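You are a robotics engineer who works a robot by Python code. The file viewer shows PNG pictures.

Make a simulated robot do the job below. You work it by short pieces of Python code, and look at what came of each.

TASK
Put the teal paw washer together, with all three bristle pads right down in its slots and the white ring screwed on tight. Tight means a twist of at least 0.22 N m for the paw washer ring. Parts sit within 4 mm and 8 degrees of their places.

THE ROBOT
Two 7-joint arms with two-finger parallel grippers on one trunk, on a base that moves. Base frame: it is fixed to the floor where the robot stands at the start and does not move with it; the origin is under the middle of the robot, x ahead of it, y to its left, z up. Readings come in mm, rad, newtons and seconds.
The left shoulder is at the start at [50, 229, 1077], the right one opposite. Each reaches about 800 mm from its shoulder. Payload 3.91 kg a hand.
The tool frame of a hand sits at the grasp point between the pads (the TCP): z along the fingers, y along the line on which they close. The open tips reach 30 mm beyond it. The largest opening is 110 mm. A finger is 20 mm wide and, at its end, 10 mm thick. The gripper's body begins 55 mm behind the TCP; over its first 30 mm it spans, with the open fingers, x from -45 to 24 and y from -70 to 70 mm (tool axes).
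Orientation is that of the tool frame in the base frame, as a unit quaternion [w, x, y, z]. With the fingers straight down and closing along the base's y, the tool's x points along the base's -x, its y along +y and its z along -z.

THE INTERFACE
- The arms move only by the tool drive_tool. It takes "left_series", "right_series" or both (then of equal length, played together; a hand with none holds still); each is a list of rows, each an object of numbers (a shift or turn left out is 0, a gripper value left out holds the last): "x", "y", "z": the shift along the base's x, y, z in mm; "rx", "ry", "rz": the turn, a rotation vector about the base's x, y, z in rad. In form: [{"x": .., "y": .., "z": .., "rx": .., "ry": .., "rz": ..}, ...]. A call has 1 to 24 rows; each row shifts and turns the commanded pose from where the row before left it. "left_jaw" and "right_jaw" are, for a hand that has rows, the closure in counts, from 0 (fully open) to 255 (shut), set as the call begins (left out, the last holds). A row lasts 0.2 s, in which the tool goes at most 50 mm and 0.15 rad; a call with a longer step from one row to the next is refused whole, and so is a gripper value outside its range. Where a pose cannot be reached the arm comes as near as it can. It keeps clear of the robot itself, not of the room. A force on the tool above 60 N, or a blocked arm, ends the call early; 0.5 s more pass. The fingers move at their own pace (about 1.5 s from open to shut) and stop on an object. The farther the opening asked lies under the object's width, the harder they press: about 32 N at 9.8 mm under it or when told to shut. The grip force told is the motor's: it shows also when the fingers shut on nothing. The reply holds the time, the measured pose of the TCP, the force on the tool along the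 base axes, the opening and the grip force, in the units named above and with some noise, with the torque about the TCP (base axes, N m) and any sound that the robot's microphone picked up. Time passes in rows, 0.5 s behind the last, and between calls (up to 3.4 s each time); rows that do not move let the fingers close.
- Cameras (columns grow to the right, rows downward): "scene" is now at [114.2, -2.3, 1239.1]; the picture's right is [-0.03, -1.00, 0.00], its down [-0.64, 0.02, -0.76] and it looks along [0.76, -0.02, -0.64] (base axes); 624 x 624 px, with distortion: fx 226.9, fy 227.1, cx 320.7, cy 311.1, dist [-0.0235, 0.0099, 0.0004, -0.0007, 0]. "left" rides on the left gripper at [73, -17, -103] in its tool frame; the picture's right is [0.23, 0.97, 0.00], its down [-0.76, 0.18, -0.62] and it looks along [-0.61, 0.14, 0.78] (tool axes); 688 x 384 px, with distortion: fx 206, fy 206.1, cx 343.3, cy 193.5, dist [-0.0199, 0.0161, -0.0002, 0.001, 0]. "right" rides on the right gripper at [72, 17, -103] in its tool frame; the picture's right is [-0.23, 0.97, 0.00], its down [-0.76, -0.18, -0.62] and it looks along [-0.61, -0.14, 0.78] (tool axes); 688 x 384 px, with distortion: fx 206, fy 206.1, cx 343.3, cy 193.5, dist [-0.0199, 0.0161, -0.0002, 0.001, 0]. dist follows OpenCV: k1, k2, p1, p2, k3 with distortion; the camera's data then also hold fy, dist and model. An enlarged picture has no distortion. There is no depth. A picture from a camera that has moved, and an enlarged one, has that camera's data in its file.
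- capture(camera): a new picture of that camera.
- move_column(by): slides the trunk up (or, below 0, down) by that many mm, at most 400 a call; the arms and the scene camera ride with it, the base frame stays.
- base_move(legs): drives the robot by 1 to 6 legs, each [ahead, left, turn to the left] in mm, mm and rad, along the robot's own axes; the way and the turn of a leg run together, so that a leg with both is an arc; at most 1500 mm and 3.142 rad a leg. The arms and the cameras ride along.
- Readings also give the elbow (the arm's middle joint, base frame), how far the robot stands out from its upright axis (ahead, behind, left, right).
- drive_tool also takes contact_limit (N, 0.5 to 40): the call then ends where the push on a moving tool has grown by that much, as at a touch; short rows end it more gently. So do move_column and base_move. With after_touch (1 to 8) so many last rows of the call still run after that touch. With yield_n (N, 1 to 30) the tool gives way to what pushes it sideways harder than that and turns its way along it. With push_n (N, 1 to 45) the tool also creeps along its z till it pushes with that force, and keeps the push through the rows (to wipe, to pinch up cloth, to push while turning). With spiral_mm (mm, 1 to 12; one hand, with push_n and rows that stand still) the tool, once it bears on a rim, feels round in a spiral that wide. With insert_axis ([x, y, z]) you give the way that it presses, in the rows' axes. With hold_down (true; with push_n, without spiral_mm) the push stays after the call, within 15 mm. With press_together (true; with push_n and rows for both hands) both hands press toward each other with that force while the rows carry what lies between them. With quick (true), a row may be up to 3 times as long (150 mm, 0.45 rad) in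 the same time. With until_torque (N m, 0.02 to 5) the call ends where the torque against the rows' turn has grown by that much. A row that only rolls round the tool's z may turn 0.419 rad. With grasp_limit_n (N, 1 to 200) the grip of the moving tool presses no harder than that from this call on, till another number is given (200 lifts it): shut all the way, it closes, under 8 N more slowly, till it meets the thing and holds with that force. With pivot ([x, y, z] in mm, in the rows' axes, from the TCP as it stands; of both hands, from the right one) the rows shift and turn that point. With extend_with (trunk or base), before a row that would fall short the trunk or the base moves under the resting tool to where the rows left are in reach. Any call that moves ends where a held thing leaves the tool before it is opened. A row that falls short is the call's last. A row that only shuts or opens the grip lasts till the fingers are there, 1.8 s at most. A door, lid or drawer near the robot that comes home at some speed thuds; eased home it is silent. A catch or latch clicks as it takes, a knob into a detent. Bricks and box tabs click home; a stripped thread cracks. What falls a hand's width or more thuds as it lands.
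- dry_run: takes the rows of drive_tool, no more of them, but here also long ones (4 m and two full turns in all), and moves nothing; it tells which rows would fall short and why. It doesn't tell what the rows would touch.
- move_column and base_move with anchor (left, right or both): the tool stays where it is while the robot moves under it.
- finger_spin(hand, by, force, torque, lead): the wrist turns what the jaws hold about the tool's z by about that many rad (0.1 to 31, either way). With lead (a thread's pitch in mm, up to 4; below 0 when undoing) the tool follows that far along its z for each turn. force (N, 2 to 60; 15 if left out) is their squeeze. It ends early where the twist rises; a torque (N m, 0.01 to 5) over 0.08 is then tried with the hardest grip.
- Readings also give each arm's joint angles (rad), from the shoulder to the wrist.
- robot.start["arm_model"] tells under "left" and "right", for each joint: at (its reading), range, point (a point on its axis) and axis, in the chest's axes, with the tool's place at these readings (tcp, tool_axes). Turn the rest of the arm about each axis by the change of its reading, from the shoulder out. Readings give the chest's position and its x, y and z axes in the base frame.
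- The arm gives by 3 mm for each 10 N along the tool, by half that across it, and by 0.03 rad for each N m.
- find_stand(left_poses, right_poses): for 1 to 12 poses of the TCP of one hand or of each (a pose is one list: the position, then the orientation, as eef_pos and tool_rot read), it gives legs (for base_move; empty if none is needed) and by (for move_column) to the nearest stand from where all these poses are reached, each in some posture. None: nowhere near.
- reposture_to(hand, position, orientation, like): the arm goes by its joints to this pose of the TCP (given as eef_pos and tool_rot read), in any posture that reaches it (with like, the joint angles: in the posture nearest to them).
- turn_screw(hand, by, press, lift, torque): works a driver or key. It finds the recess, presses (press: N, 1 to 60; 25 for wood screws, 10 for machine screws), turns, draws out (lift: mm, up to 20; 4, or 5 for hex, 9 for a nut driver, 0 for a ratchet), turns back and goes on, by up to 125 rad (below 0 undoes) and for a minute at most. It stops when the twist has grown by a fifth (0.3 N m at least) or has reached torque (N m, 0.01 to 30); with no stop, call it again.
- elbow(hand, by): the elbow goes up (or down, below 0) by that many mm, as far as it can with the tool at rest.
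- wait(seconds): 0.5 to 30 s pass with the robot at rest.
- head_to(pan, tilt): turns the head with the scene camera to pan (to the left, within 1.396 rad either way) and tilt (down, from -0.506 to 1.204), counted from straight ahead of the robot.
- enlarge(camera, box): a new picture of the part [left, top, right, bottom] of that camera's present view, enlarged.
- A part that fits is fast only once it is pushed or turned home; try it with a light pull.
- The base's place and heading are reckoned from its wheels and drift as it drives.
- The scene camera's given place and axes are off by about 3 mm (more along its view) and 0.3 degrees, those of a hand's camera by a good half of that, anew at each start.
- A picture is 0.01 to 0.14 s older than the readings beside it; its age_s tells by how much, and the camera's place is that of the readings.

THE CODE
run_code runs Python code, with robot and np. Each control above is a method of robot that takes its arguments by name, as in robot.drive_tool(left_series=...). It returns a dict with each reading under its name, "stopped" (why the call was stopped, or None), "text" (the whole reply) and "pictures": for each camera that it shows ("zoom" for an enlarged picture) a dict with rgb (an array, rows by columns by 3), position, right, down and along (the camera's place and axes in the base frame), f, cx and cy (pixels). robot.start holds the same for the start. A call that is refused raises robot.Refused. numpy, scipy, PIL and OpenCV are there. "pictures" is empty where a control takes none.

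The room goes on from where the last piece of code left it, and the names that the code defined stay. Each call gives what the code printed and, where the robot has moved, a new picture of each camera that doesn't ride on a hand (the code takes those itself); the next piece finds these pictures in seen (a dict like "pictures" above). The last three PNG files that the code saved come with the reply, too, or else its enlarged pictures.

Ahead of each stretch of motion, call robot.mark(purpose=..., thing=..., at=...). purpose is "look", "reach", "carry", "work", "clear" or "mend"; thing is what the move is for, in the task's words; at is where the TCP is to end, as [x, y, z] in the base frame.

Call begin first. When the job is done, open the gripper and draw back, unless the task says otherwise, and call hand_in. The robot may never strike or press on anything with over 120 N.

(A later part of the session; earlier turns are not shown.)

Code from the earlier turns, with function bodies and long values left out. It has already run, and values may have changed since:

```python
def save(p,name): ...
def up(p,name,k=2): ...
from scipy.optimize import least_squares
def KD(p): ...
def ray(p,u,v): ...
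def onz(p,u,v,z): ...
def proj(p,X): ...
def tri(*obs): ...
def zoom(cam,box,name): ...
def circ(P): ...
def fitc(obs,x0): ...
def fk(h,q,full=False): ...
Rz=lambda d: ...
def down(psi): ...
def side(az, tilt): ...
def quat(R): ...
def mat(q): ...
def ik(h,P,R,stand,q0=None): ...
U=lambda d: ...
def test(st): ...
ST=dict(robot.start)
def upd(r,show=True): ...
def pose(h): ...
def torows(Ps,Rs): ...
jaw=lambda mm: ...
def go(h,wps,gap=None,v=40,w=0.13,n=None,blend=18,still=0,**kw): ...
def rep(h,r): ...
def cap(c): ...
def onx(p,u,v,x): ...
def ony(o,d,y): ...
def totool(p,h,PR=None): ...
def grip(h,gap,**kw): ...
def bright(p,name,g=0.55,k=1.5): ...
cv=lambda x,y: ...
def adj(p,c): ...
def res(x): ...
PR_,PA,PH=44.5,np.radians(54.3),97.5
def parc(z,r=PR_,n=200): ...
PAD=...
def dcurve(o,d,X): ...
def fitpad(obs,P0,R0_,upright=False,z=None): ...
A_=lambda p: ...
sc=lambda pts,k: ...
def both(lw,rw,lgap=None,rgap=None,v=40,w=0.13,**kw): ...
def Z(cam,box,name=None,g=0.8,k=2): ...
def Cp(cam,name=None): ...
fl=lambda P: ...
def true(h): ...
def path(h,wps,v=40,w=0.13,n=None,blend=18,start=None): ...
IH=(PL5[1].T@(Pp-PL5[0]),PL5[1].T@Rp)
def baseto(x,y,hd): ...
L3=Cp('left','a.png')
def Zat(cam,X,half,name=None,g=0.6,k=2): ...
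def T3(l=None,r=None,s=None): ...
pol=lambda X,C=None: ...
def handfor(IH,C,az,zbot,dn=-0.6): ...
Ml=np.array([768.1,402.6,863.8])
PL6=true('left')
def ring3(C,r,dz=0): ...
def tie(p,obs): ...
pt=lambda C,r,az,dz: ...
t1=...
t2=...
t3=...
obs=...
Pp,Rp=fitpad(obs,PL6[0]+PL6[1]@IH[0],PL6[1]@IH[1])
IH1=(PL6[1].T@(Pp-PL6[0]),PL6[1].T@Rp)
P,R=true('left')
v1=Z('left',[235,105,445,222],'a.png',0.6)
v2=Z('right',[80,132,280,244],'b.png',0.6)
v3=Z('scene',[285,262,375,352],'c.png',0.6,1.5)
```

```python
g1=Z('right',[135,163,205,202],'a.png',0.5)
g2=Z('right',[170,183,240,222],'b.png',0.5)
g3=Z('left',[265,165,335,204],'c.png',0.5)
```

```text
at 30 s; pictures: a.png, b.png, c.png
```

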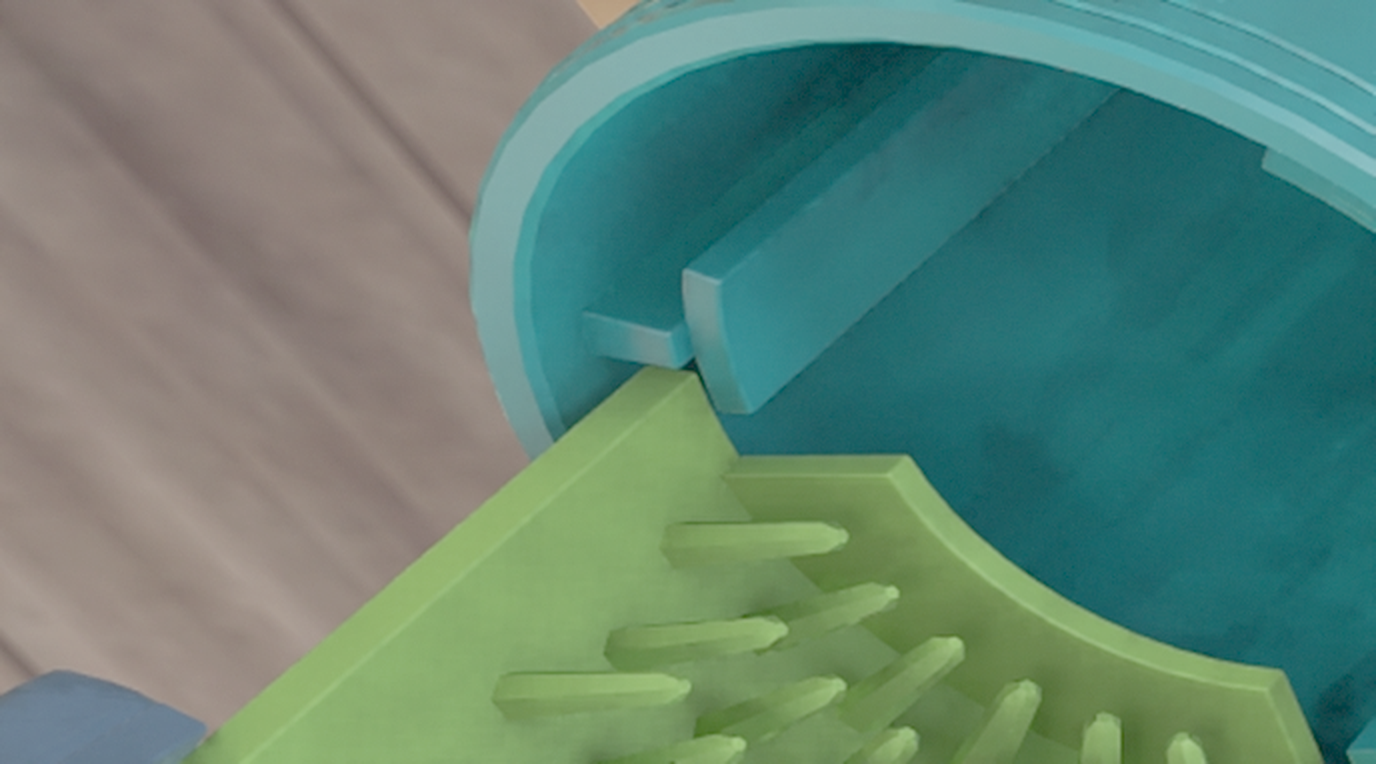

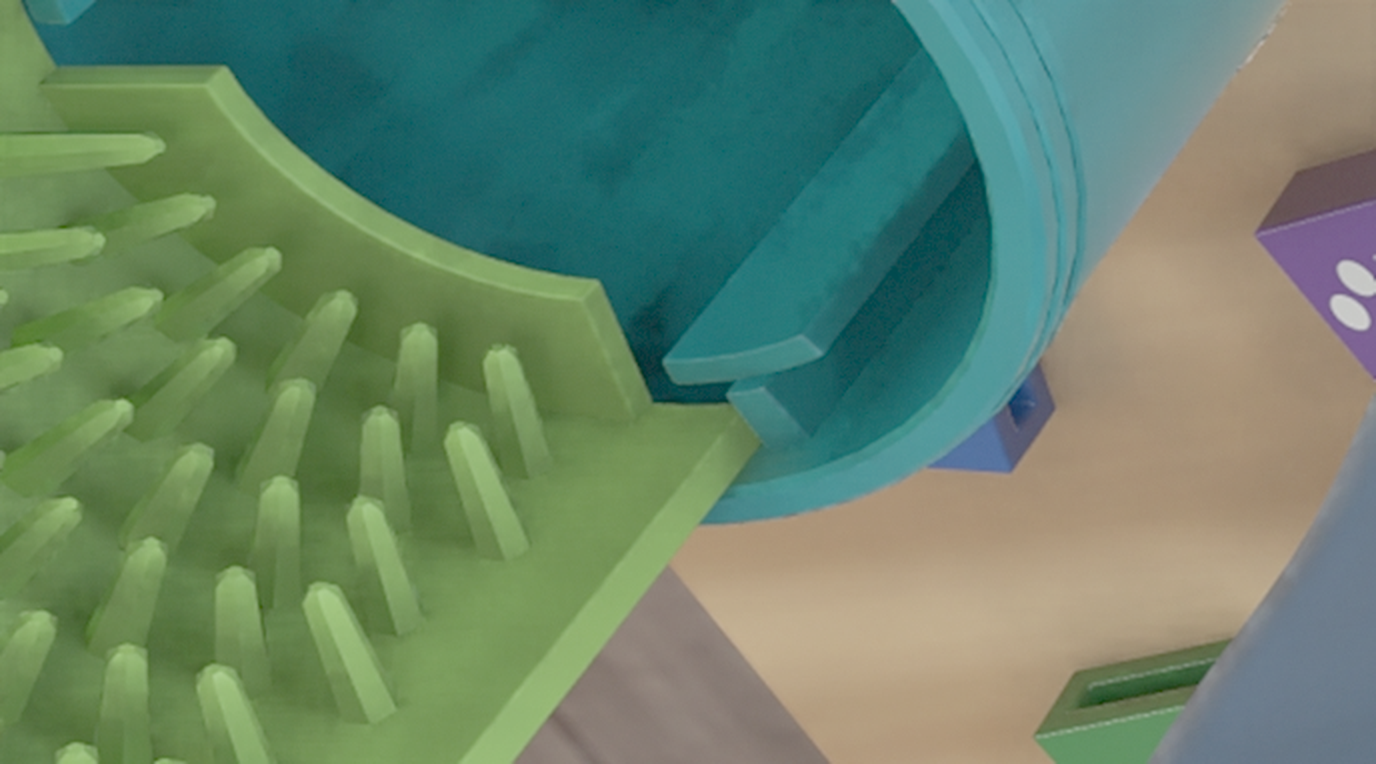

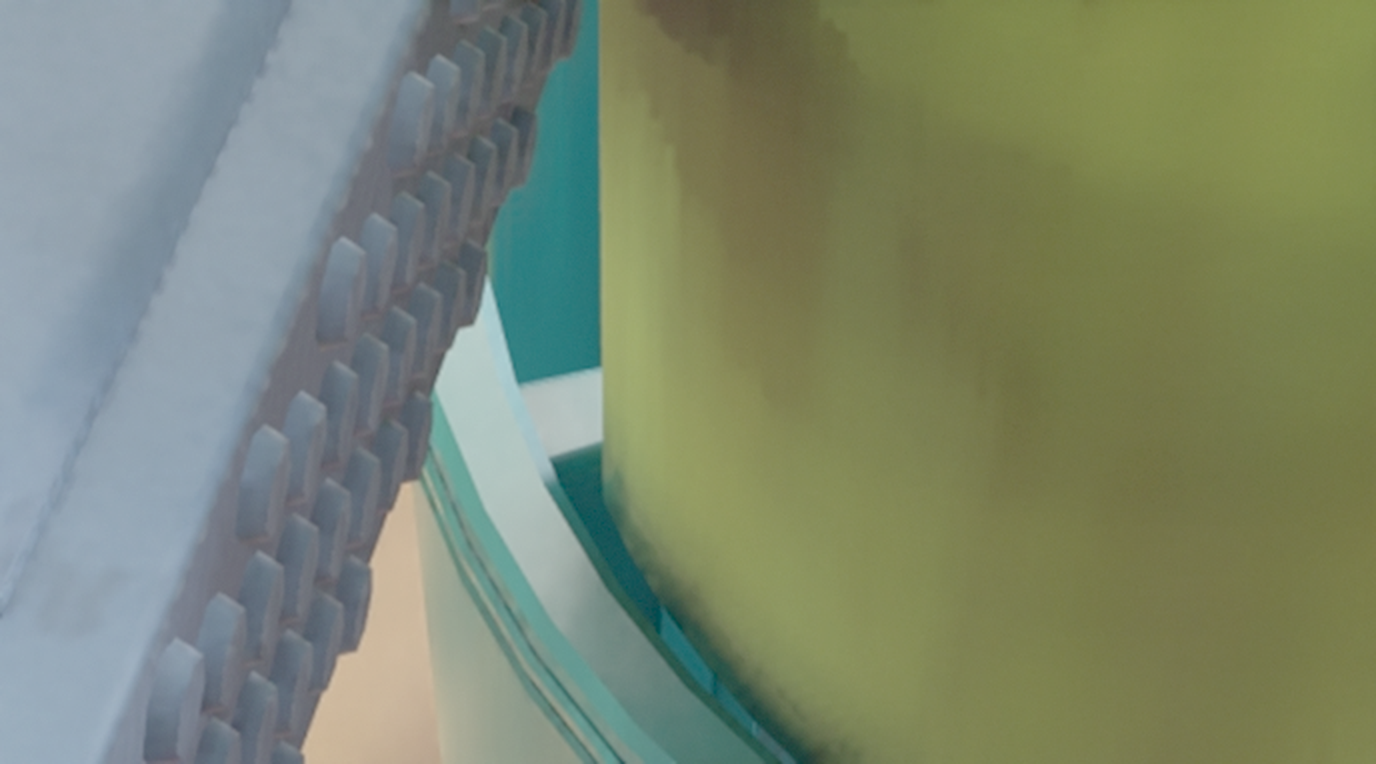

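```python
def sh(p,d): q=dict(p);q['position']=p['position']+np.array(d);return q
t2b=tie(v2,[(ring3(Ml,45.6),sc([(553,305),(573,261),(670,226),(750,241),(850,291),(925,365),(953,440),(934,489),(870,516)],2)),(ring3(Ml,50),sc([(531,310),(860,529)],2))])
dR=t2b['position']-v2['position']
for z in (858.5,856):
    print('z',z)
    for n,p,uv in [('webB wall',g1,(592,350)),('webB in',g1,(672,369)),('padB o',g1,(648,365)),('padB i',g1,(694,373)),('flB',g1,(718,411)),('footB',g1,(738,455)),('webC in',g2,(729,388)),('webC wall',g2,(772,452)),('padC i',g2,(733,404)),('padC o',g2,(762,443)),('flC',g2,(672,383))]:
        print(' ',n,pol(onz(sh(p,dR),uv[0]/2,uv[1]/2,z),Ml))
    for n,uv in [('web',(552,458)),('web2',(603,444)),('pad',(605,503))]: print(' L',n,pol(onz(sh(g3,[.7,.4,-.4]),uv[0]/2,uv[1]/2,z),Ml))
```

```text
tie [ 1.66 -4.66  1.6 ] 0.59
z 858.5
  webB wall (45.2, 66.9, 858.5)
  webB in (39.0, 67.4, 858.5)
  padB o (40.9, 67.5, 858.5)
  padB i (37.3, 67.3, 858.5)
  flB (36.4, 73.5, 858.5)
  footB (36.7, 81.1, 858.5)
  webC in (37.5, 184.3, 858.5)
  webC wall (45.6, 183.2, 858.5)
  padC i (39.4, 183.0, 858.5)
  padC o (44.4, 182.8, 858.5)
  flC (36.2, 176.5, 858.5)
 L web (45.5, 68.8, 858.5)
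 L web2 (42.9, 69.0, 858.5)
 L pad (44.0, 72.9, 858.5)
z 856
  webB wall (47.3, 69.8, 856.0)
  webB in (41.1, 70.7, 856.0)
  padB o (43.0, 70.7, 856.0)
  padB i (39.4, 70.8, 856.0)
  flB (38.7, 76.7, 856.0)
  footB (39.3, 83.9, 856.0)
  webC in (39.3, 180.5, 856.0)
  webC wall (47.5, 180.1, 856.0)
  padC i (41.2, 179.5, 856.0)
  padC o (46.3, 179.7, 856.0)
  flC (38.3, 172.9, 856.0)
 L web (45.1, 67.4, 856.0)
 L web2 (42.5, 67.4, 856.0)
 L pad (43.6, 71.5, 856.0)
at 30 s; pictures: none, as the robot has not moved
```

```python
P,R=true('left')
rows=[dict(x=0.2,y=0.4,z=1.5),dict(x=0.5,y=1.0,z=0)]+[dict(z=-1.5)]*3+[dict(z=-4.6)]*8
r=upd(robot.drive_tool(left_series=rows,contact_limit=4),False);rep('left',r)
print(true('left')[0]-P)
v1=Z('left',[235,105,445,222],'a.png',0.6)
v2=Z('right',[110,140,260,224],'b.png',0.6)
v3=Z('scene',[285,262,375,352],'c.png',0.6,1.5)
```

```text
left stop: stopped in row 7 (left hand): the force on the tool changed by as much as was asked; the commanded pose now lies on the row's line, as far along as the tool got pos [739.7 441.4 927.9] yaw -232.9 z [0.54, -0.714, -0.445] F [0.6, -1.1, -0.5] T [0.02, 0.03, -0.01] gap 71.2 18.9 q [1.218, 0.518, -1.239, 1.447, -1.297, 0.696, -0.674]
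   ["left joints allow a turn about the tool's z of: [2.269, -5.061]", 'stops so far: 1', "stopped in row 7 (left hand): the force on the tool changed by as much as was asked; the commanded pose now lies on the row's line, as far along as the tool got"]
[ 3.22  0.58 -0.23]
at 31 s; pictures: scene, a.png, b.png, c.png
```

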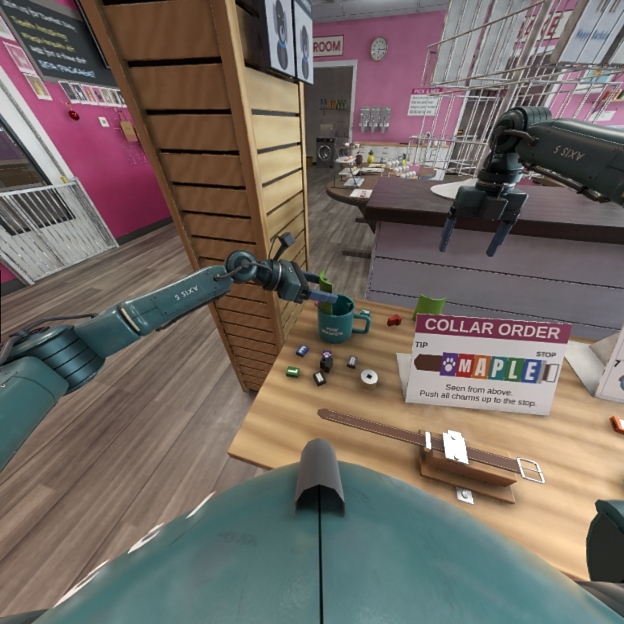

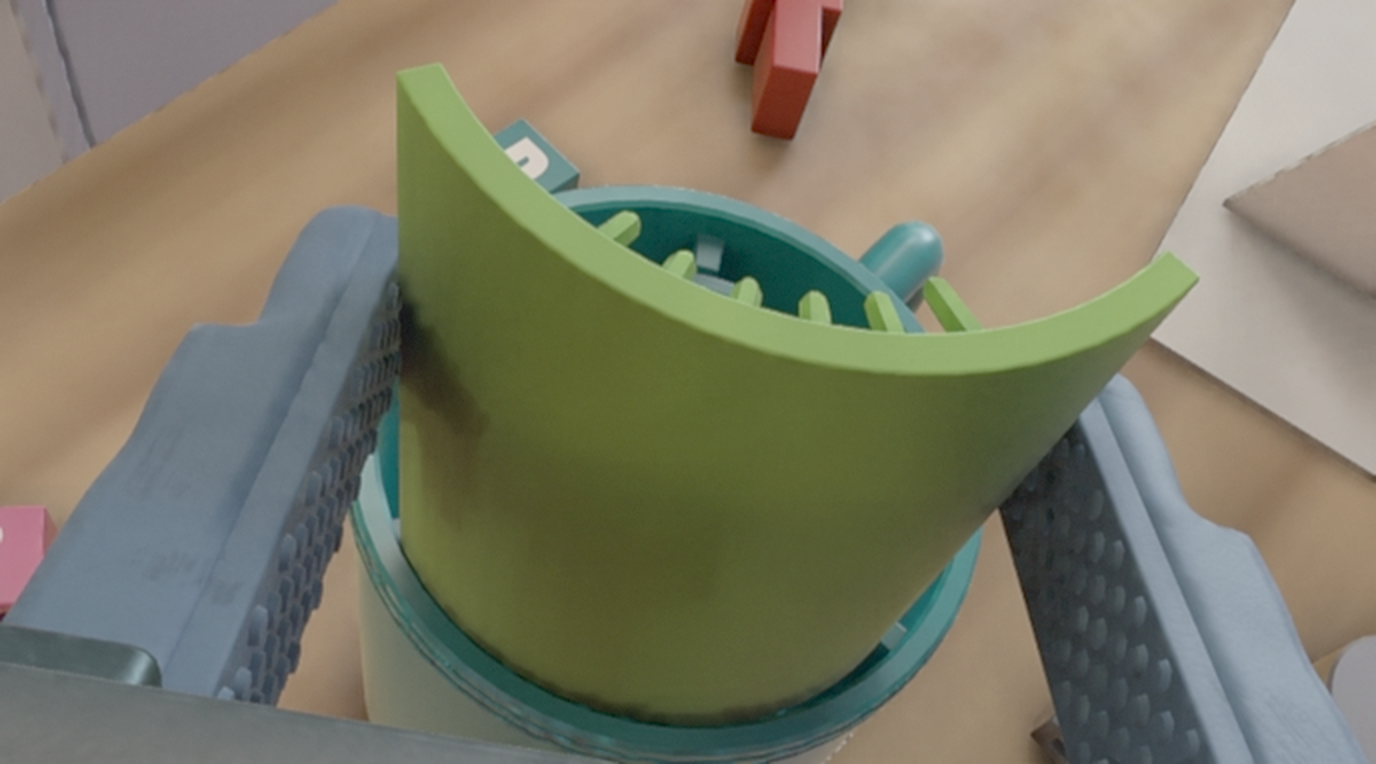

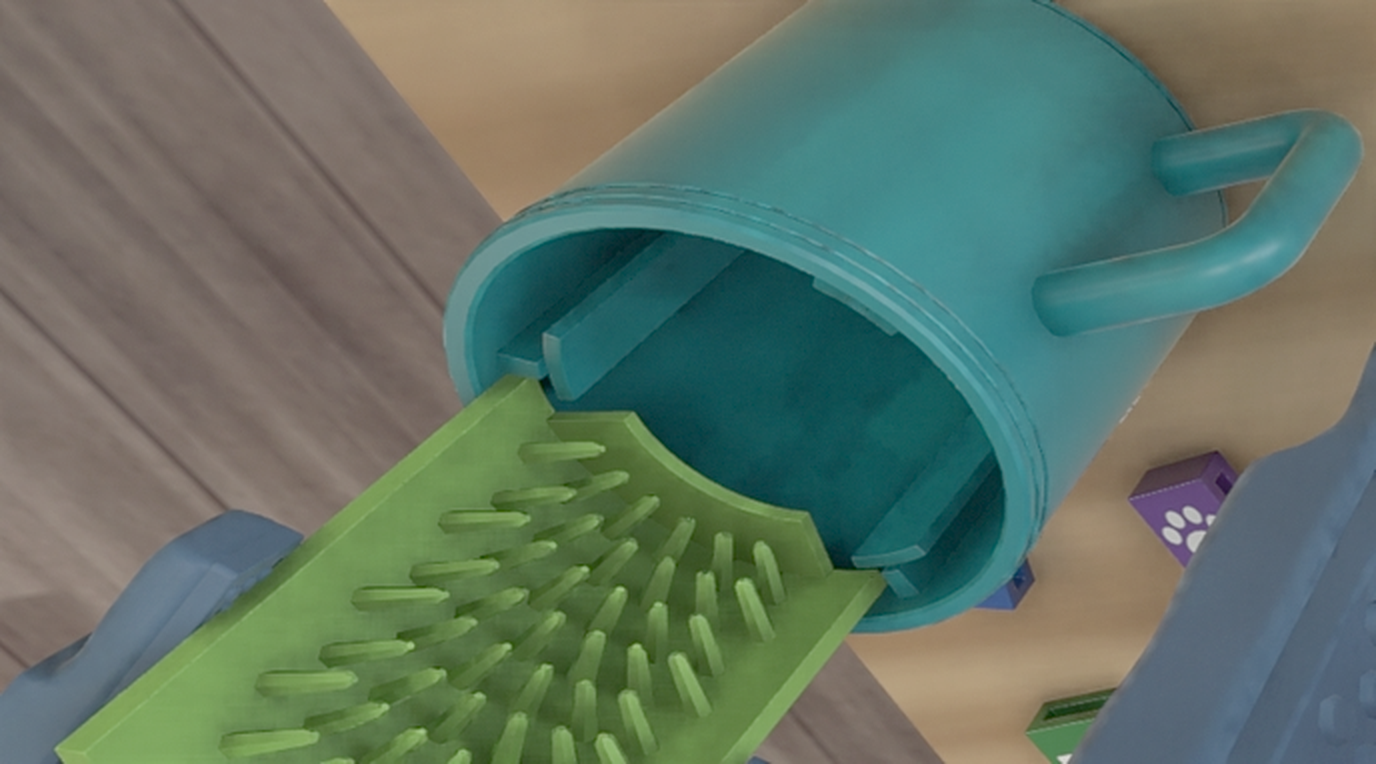

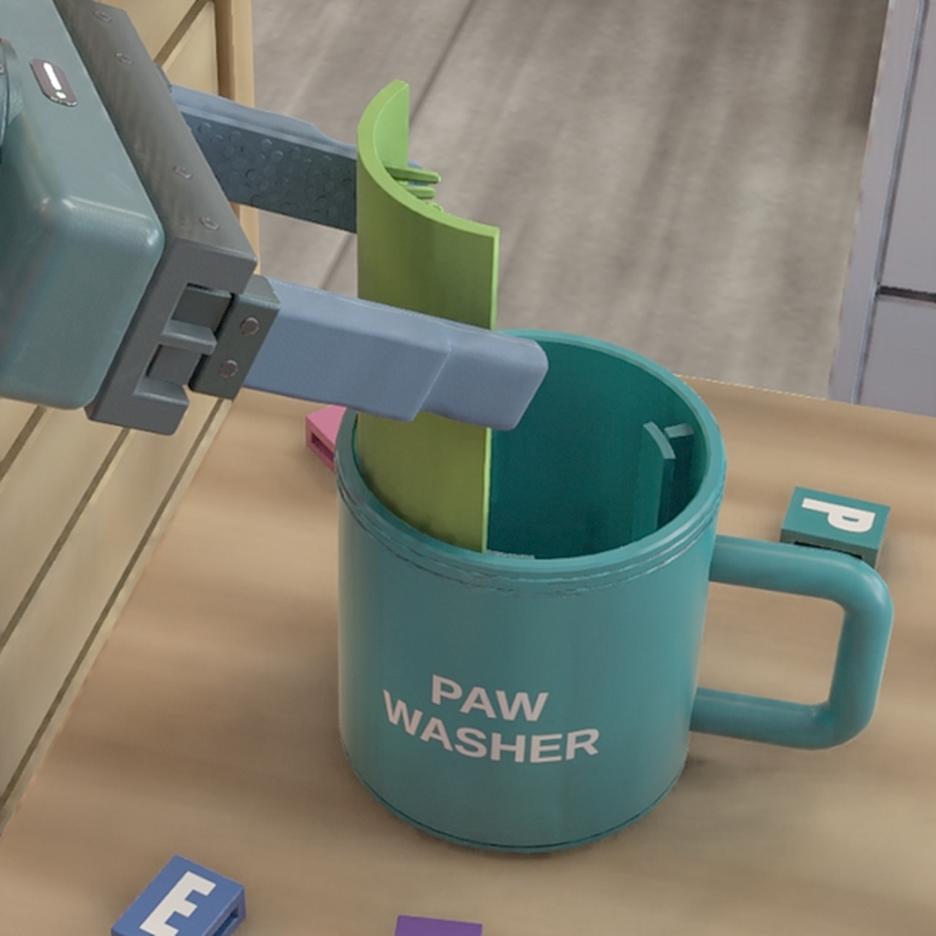

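```python
for n,uv in [('padB i',(537,380)),('flB',(558,399)),('padC i',(877,570)),('footC',(834,569)),('flC',(858,565))]: print(n,pol(onz(sh(v2,dR),uv[0]/2,uv[1]/2,856),Ml))
P,R=true('left');d=2.6*U(145)
rows=[dict(x=d[0]*.3,y=d[1]*.3,z=1.0),dict(x=d[0]*.4,y=d[1]*.4,z=0.5),dict(x=d[0]*.3,y=d[1]*.3)]+[dict(z=-1.5)]*3+[dict(z=-4.6)]*8
r=upd(robot.drive_tool(left_series=rows,contact_limit=5),False);rep('left',r)
print(true('left')[0]-P)
v1=Z('left',[235,105,445,222],'a.png',0.6)
v2=Z('right',[110,140,260,224],'b.png',0.6)
v3=Z('scene',[285,262,375,352],'c.png',0.6,1.5)
```

```text
padB i (41.4, 70.5, 856.0)
flB (39.1, 76.3, 856.0)
padC i (38.8, 178.8, 856.0)
footC (38.6, 166.0, 856.0)
flC (37.2, 174.0, 856.0)
left stop: None pos [739.6 442.8 887.3] yaw -233.2 z [0.537, -0.717, -0.445] F [-0.5, 0.5, -1.5] T [0.01, -0.01, 0.0] gap 71.2 18.9 q [1.136, 0.508, -1.23, 1.41, -1.281, 0.672, -0.777]
   ["left joints allow a turn about the tool's z of: [2.269, -5.236]", 'stops so far: 1']
[ -2.6    0.9  -40.31]
at 35 s; pictures: scene, a.png, b.png, c.png
```

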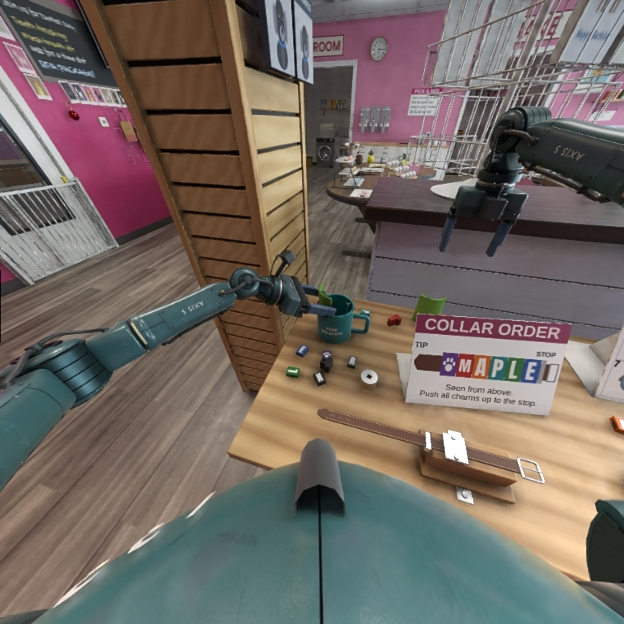

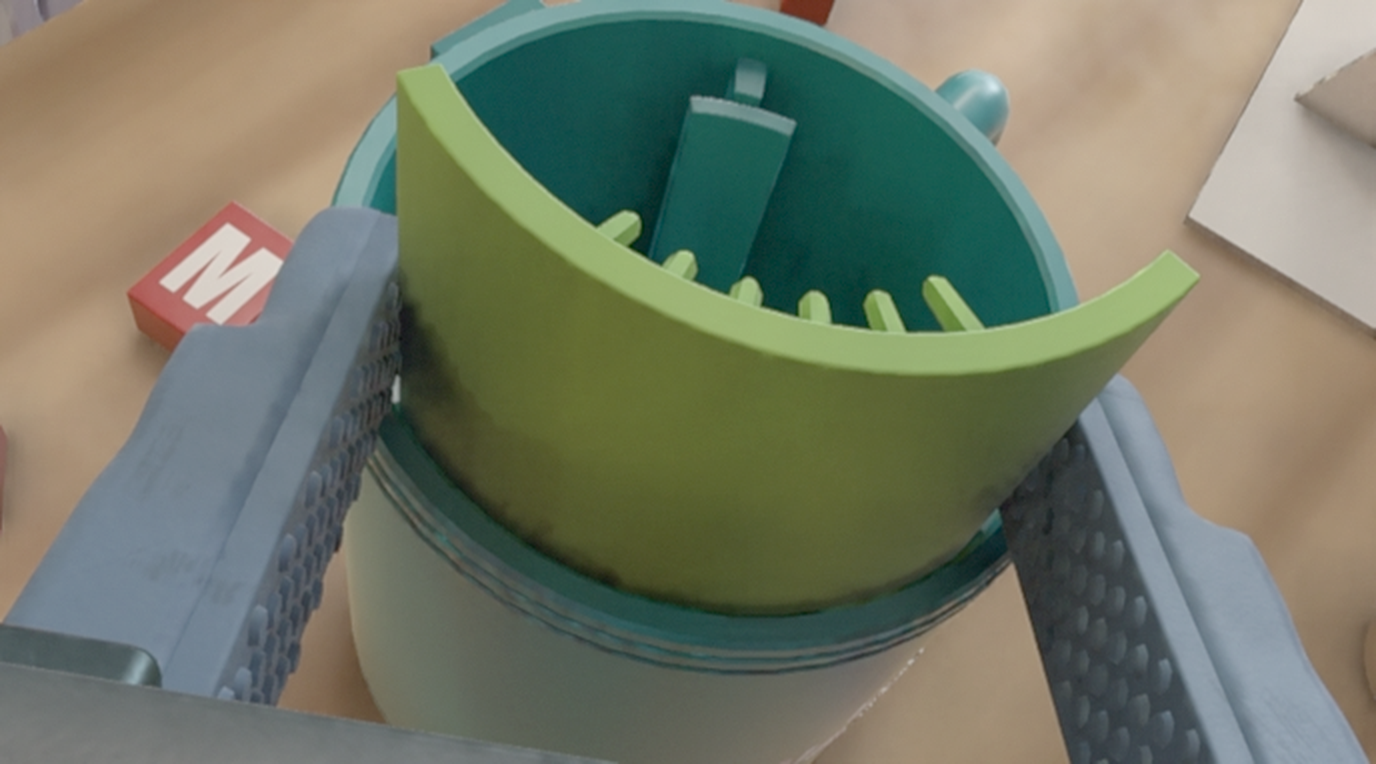

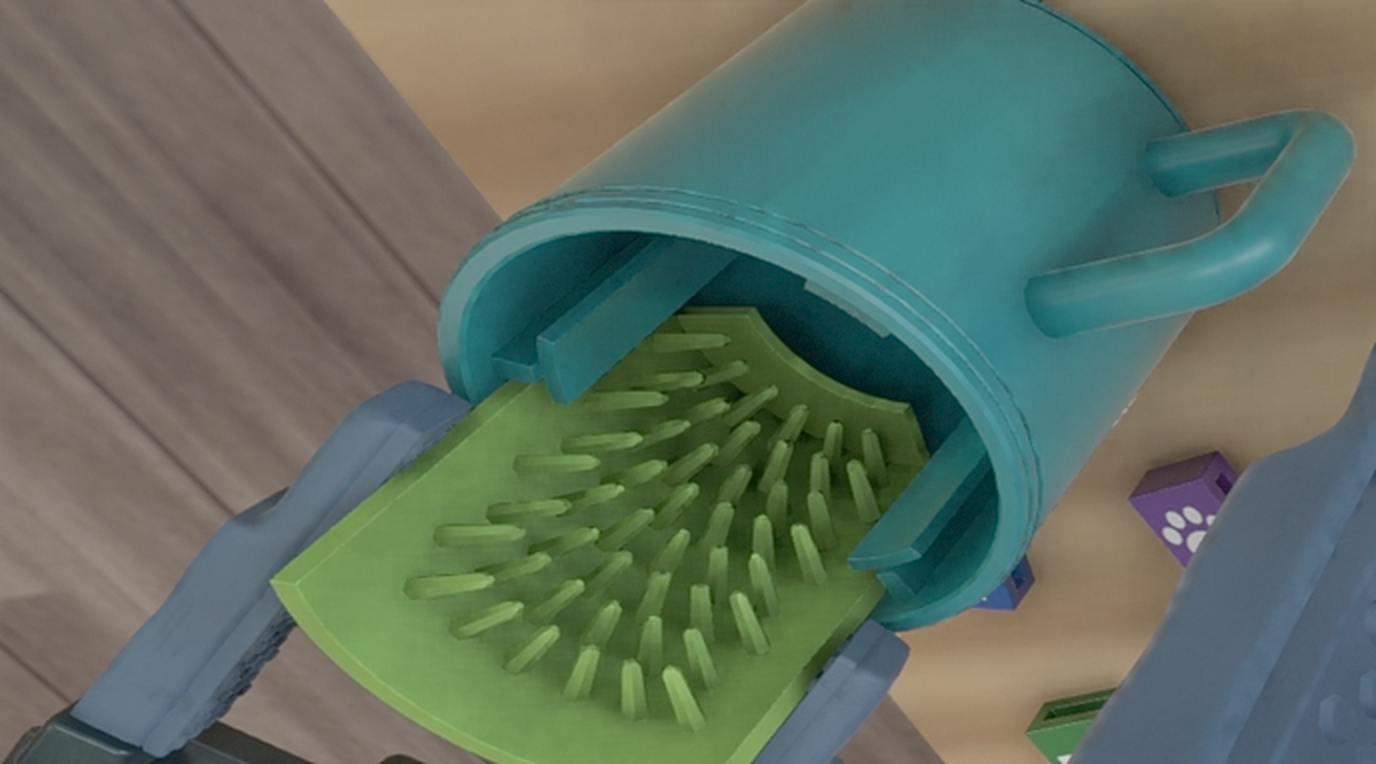

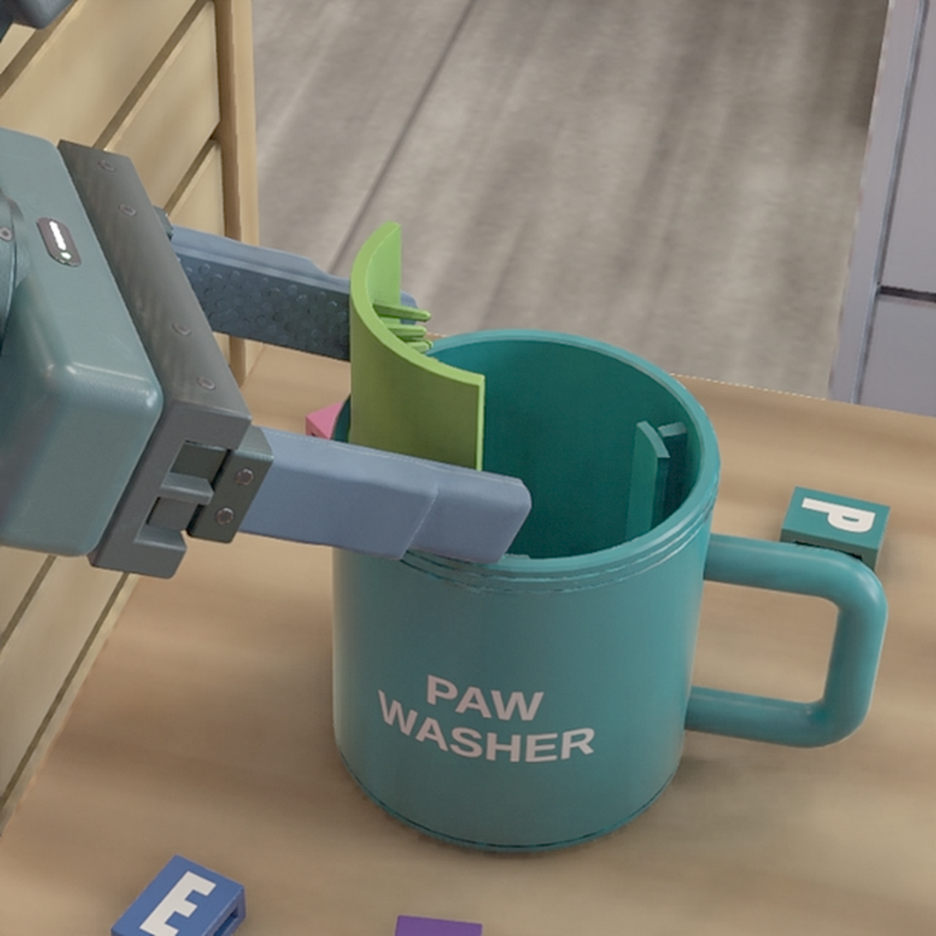

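```python
robot.mark(purpose='clear',thing='first bristle pad',at=fl(pose('left')[0]))
r=grip('left',110)
v1=Z('left',[235,85,445,222],'a.png',0.6)
v2=Z('right',[110,140,260,224],'b.png',0.6)
p3=Z('right',[275,48,375,104],'c.png',0.7)
```

```text
left stop: None pos [739.6 442.8 887.3] yaw -233.2 z [0.537, -0.717, -0.445] F [0.1, -0.4, 0.0] T [-0.01, 0.0, -0.03] gap 110.0 0.1 q [1.136, 0.506, -1.23, 1.41, -1.281, 0.672, -0.777]
   ['left_mean force: [-0.01, -0.1, 0.09]', 'right_mean force: [0.25, -0.07, -0.16]', "left joints allow a turn about the tool's z of: [2.269, -5.236]", 'stops so far: 1']
at 35 s; pictures: scene, a.png, b.png, c.png
```

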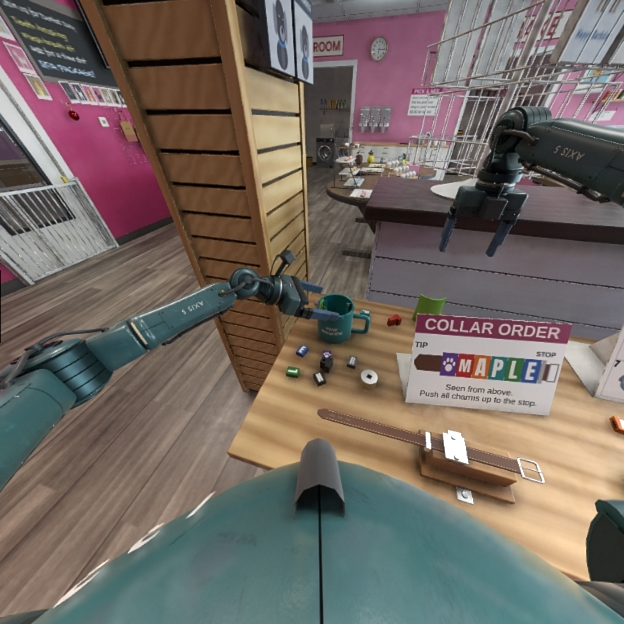

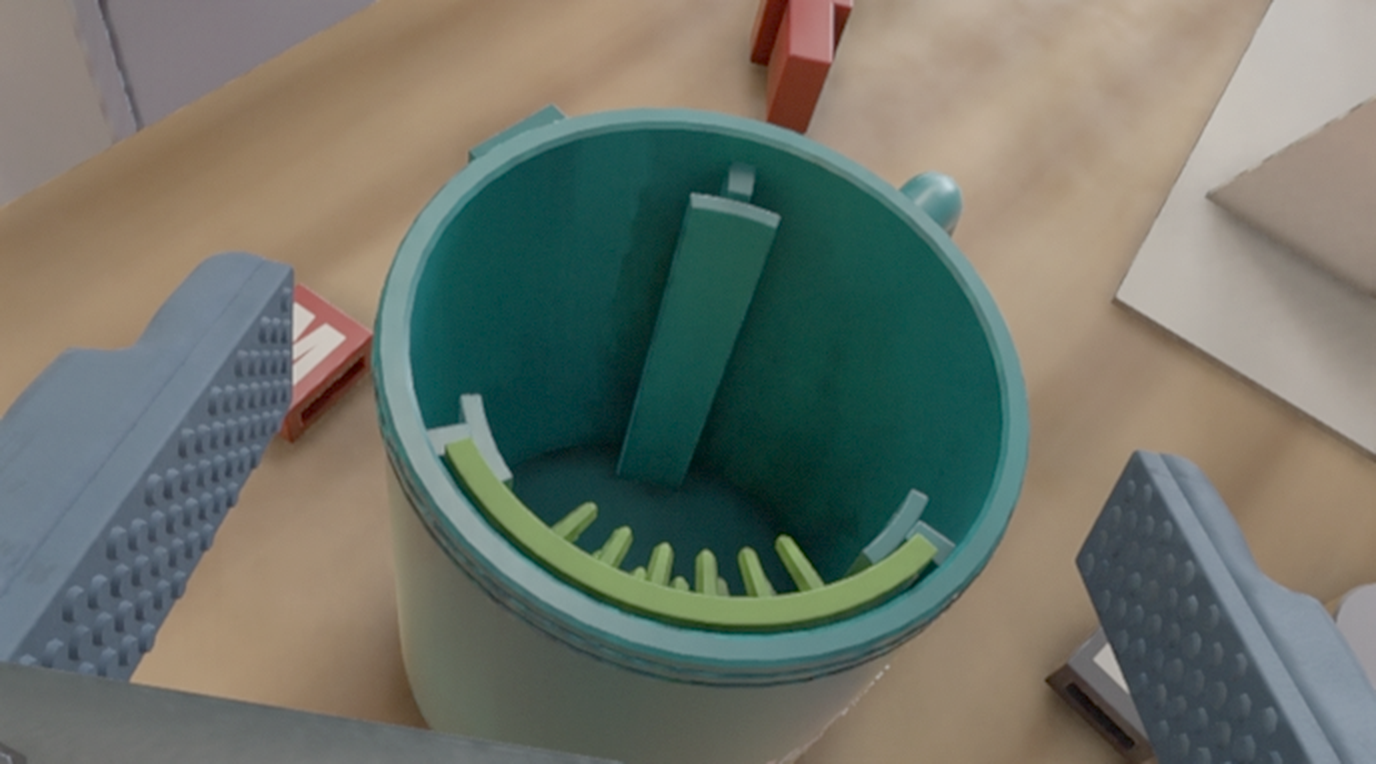

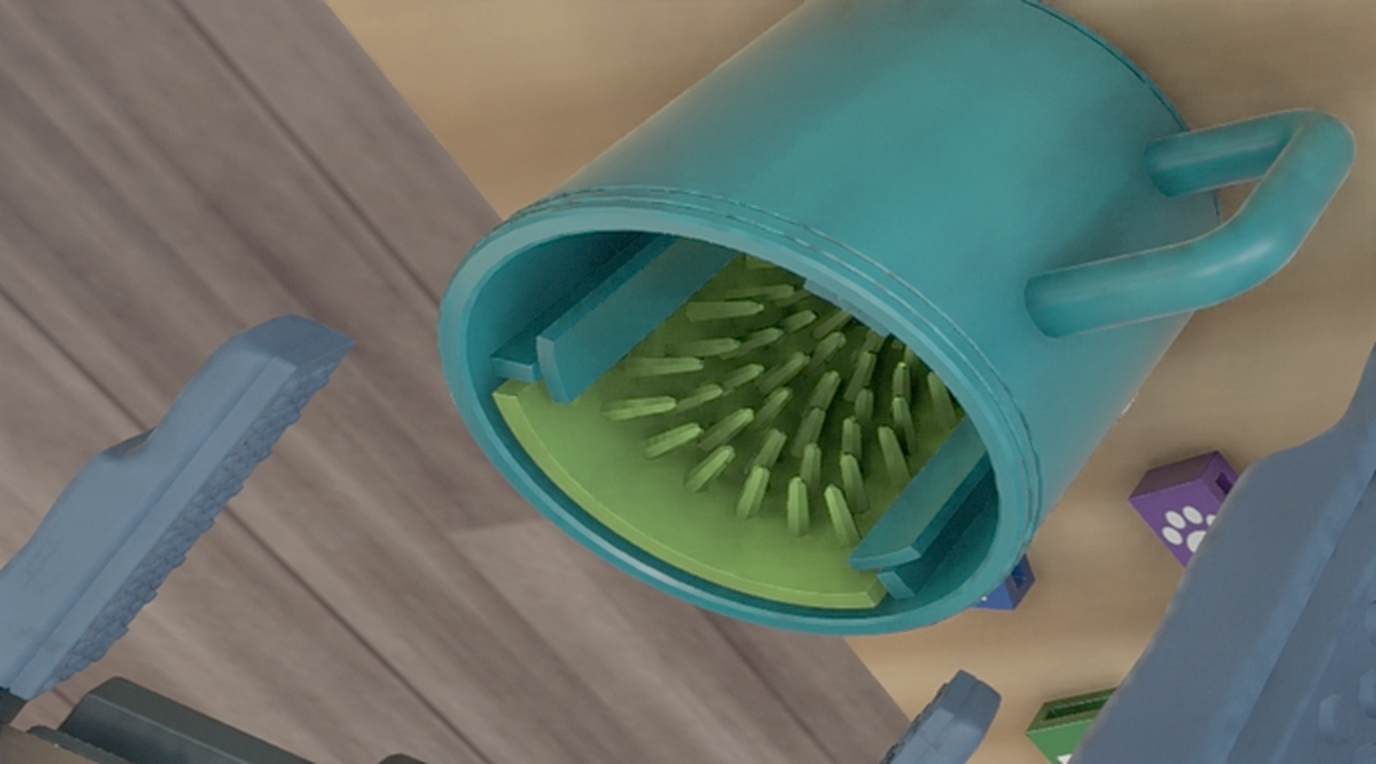

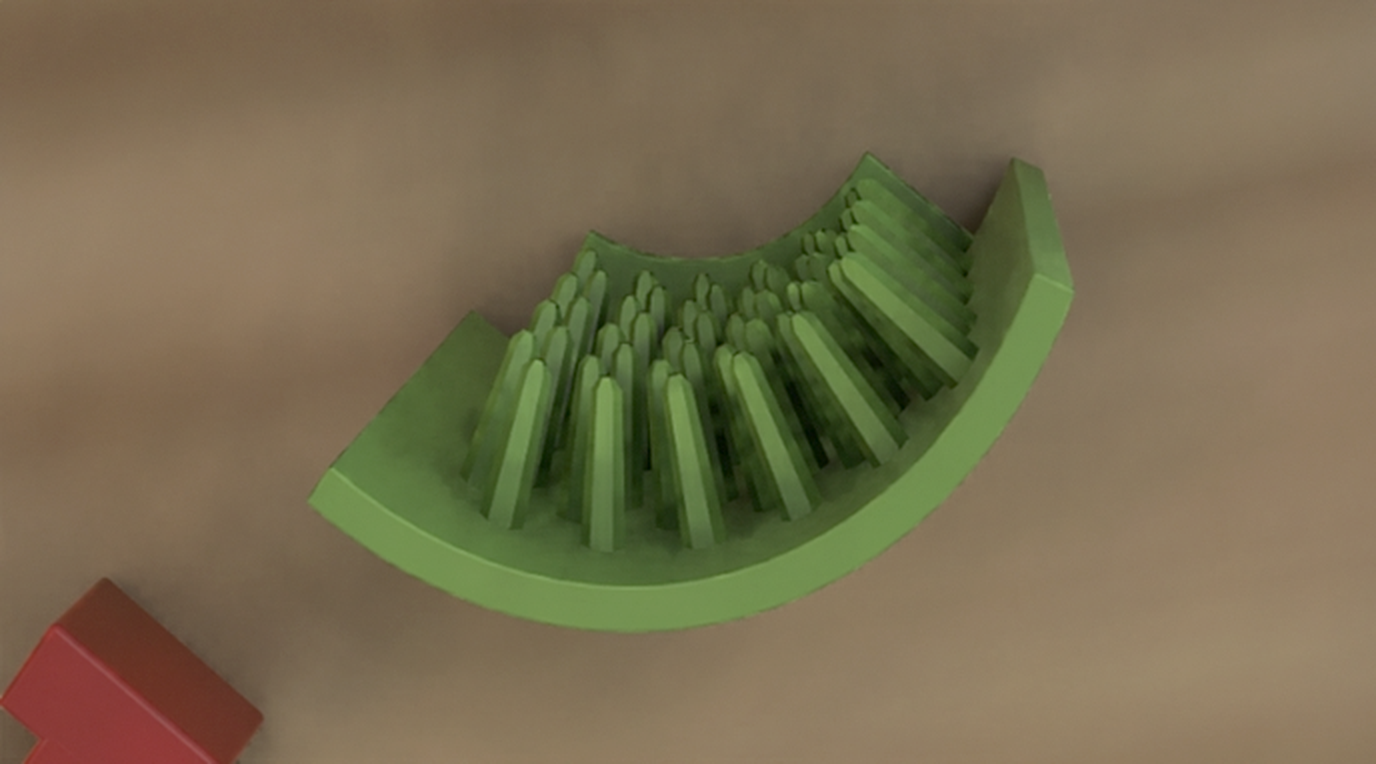

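```python
PAD.update({'ti+':parc(0,40.8)[-1:],'ti-':parc(0,40.8)[:1],'bi+':parc(-PH,40.8)[-1:],'bi-':parc(-PH,40.8)[:1],'topi':parc(0,40.8)})
ri=sc([(411,335),(435,245),(500,176),(580,139),(660,128),(760,140),(860,186),(940,258),(990,350),(1001,430),(975,520),(910,589),(830,624),(740,632),(640,615),(540,563),(465,489),(425,415)],2)
ro=sc([(380,330),(405,240),(480,160),(580,117),(660,108),(770,123),(870,167),(955,240),(1012,340),(1028,430)],2)
for z in (863,864,865,866): print(z,circ([onz(v1,*q,z) for q in ri]),circ([onz(v1,*q,z) for q in ro]))
Ml=np.r_[circ([onz(v1,*q,864) for q in ri])[0],864]
for t,b_ in (((692,208),(616,472)),((778,228),(682,486))):
    X=onz(v1,t[0]/2,t[1]/2,856.3);o,d=ray(v1,b_[0]/2,b_[1]/2);s_=((X-o)[:2]@d[:2])/(d[:2]@d[:2]);print('flange',pol(X,Ml),'floor',o+s_*d)
fitpad([(v1,'t-',sc([(444,448)],2)),(v1,'t+',sc([(938,549)],2)),(v1,'top',sc([(520,542),(620,600),(740,625),(850,609)],2)),(v1,'topi',sc([(550,527),(740,597),(850,578)],2))],Ml+26*U(125)+[0,0,-3],Rz(125),True)
ob3=[(p3,'t-',sc([(308,501)],2)),(p3,'t+',sc([(1074,292)],2)),(p3,'ti-',sc([(332,467)],2)),(p3,'ti+',sc([(1034,274)],2)),(p3,'bi-',sc([(473,310)],2)),(p3,'bi+',sc([(1014,158)],2)),(p3,'b+',sc([(1042,170)],2)),(p3,'top',sc([(420,581),(530,621),(640,633),(780,607),(900,540),(1000,433)],2))]
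P3,R3_=fitpad(ob3,np.array([910,152,858.]),Rz(186),True)
P3b,_=fitpad(ob3+[(L3,'t+',[(772/2,58/2)]),(L3,'t-',[(735/2,76/2)]),(L3,'b-',[(712/2,156/2)])],np.array([910,152,858.]),Rz(186),True)
print(true('right')[0],pose('right')[0])
print(ik('right',P3+[0,0,12],down(-174),(202,255,20,1076),ST['right_joint angles']))
print(robot.dry_run(right_series=path('right',[(P3+[0,0,12],down(-174))]))['text'])
TH=np.r_[Ml[:2],824]+20*U(124);print(robot.dry_run(left_series=path('left',[(TH,side(124,2))]))['text'])
```

```text
863 (array([767.7, 401.8]), np.float64(45.7), np.float64(0.4)) (array([767.8, 401.4]), np.float64(50.0), np.float64(0.5))
864 (array([767.3, 402.5]), np.float64(45.3), np.float64(0.4)) (array([767.4, 402.1]), np.float64(49.6), np.float64(0.4))
865 (array([767. , 403.2]), np.float64(45.0), np.float64(0.4)) (array([767.1, 402.8]), np.float64(49.3), np.float64(0.4))
866 (array([766.6, 403.9]), np.float64(44.7), np.float64(0.4)) (array([766.7, 403.5]), np.float64(48.9), np.float64(0.4))
flange (35.6, 318.2, 856.3) floor [794.73 379.33 767.74]
flange (35.9, 293.8, 856.3) floor [781.78 369.63 767.43]
pad at [752.57 422.86 862.94] normal az 126.4 up [-0.0, -0.0, 1.0] err 0.49
pad at [902.1  152.26 857.24] normal az -173.8 up [-0.0, 0.0, 1.0] err 0.26
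pad at [902.29 151.48 860.87] normal az -173.7 up [-0.0, -0.0, 1.0] err 2.59
[ 867.28  132.42 1040.73] [ 869.1  129.9 1040.9]
(array([ 1.64,  0.54, -1.84,  0.74, -1.35,  1.45,  0.43]), np.float64(0.0), array([ 635.,   17., 1090.]))
every row is in reach
every row is in reach
at 35 s; pictures: scene
```

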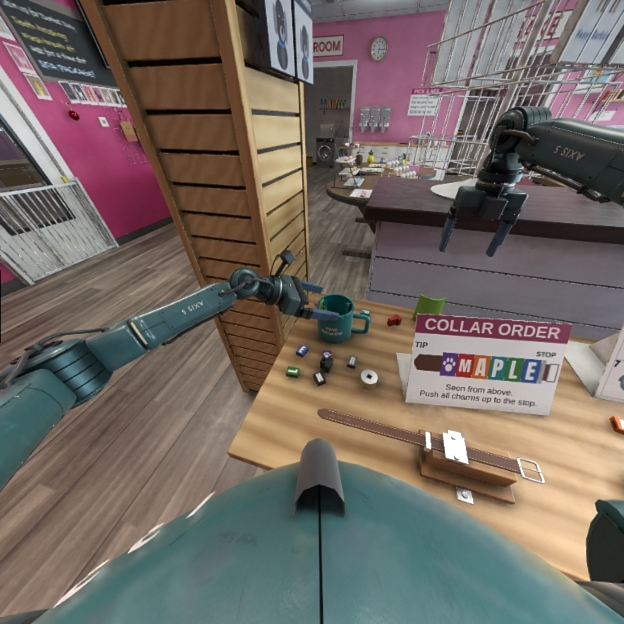

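```python
Ml=np.array([767.5,402.1,863.6]);TH=np.r_[Ml[:2],824]+20*U(124)
robot.mark(purpose='reach',thing='teal paw washer and second bristle pad',at=fl(TH))
r=both([(np.r_[Ml[:2],850]+52*U(125),side(125,14)),(TH,side(124,2))],[(P3+[0,0,55],down(-173.8))],rgap=90,v=18,w=0.07)
print(true('left')[0],TH,true('right')[0])
L4=Cp('left','a.png');p4=Z('right',[225,55,465,190],'b.png',0.7);s4=Z('scene',[240,230,500,400],'c.png',0.8,1.5)
```

```text
10 every row is in reach
left stop: None pos [756.8 422.1 821.8] yaw -235.7 z [0.563, -0.826, -0.035] F [0.0, -0.2, 0.6] T [-0.01, -0.02, 0.03] gap 110.0 0.0 q [0.756, 0.23, -0.815, 1.031, -0.895, 0.813, -1.632]
   ["left joints allow a turn about the tool's z of: [1.396, -5.411]", "right joints allow a turn about the tool's z of: [2.618, -3.316]", 'stops so far: 1']
right stop: None pos [902.3 151.2 913. ] yaw -173.6 z [0.006, -0.002, -1.0] F [0.6, 0.3, -0.4] T [0.0, -0.03, 0.0] gap 89.1 0.0 q [1.705, 0.538, -1.822, 0.728, -1.361, 1.534, 0.414]
   ["left joints allow a turn about the tool's z of: [1.396, -5.411]", "right joints allow a turn about the tool's z of: [2.618, -3.316]", 'stops so far: 1']
[755.04 421.83 823.82] [756.32 418.68 824.  ] [901.25 151.72 912.51]
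at 38 s; pictures: scene, a.png, b.png, c.png
```

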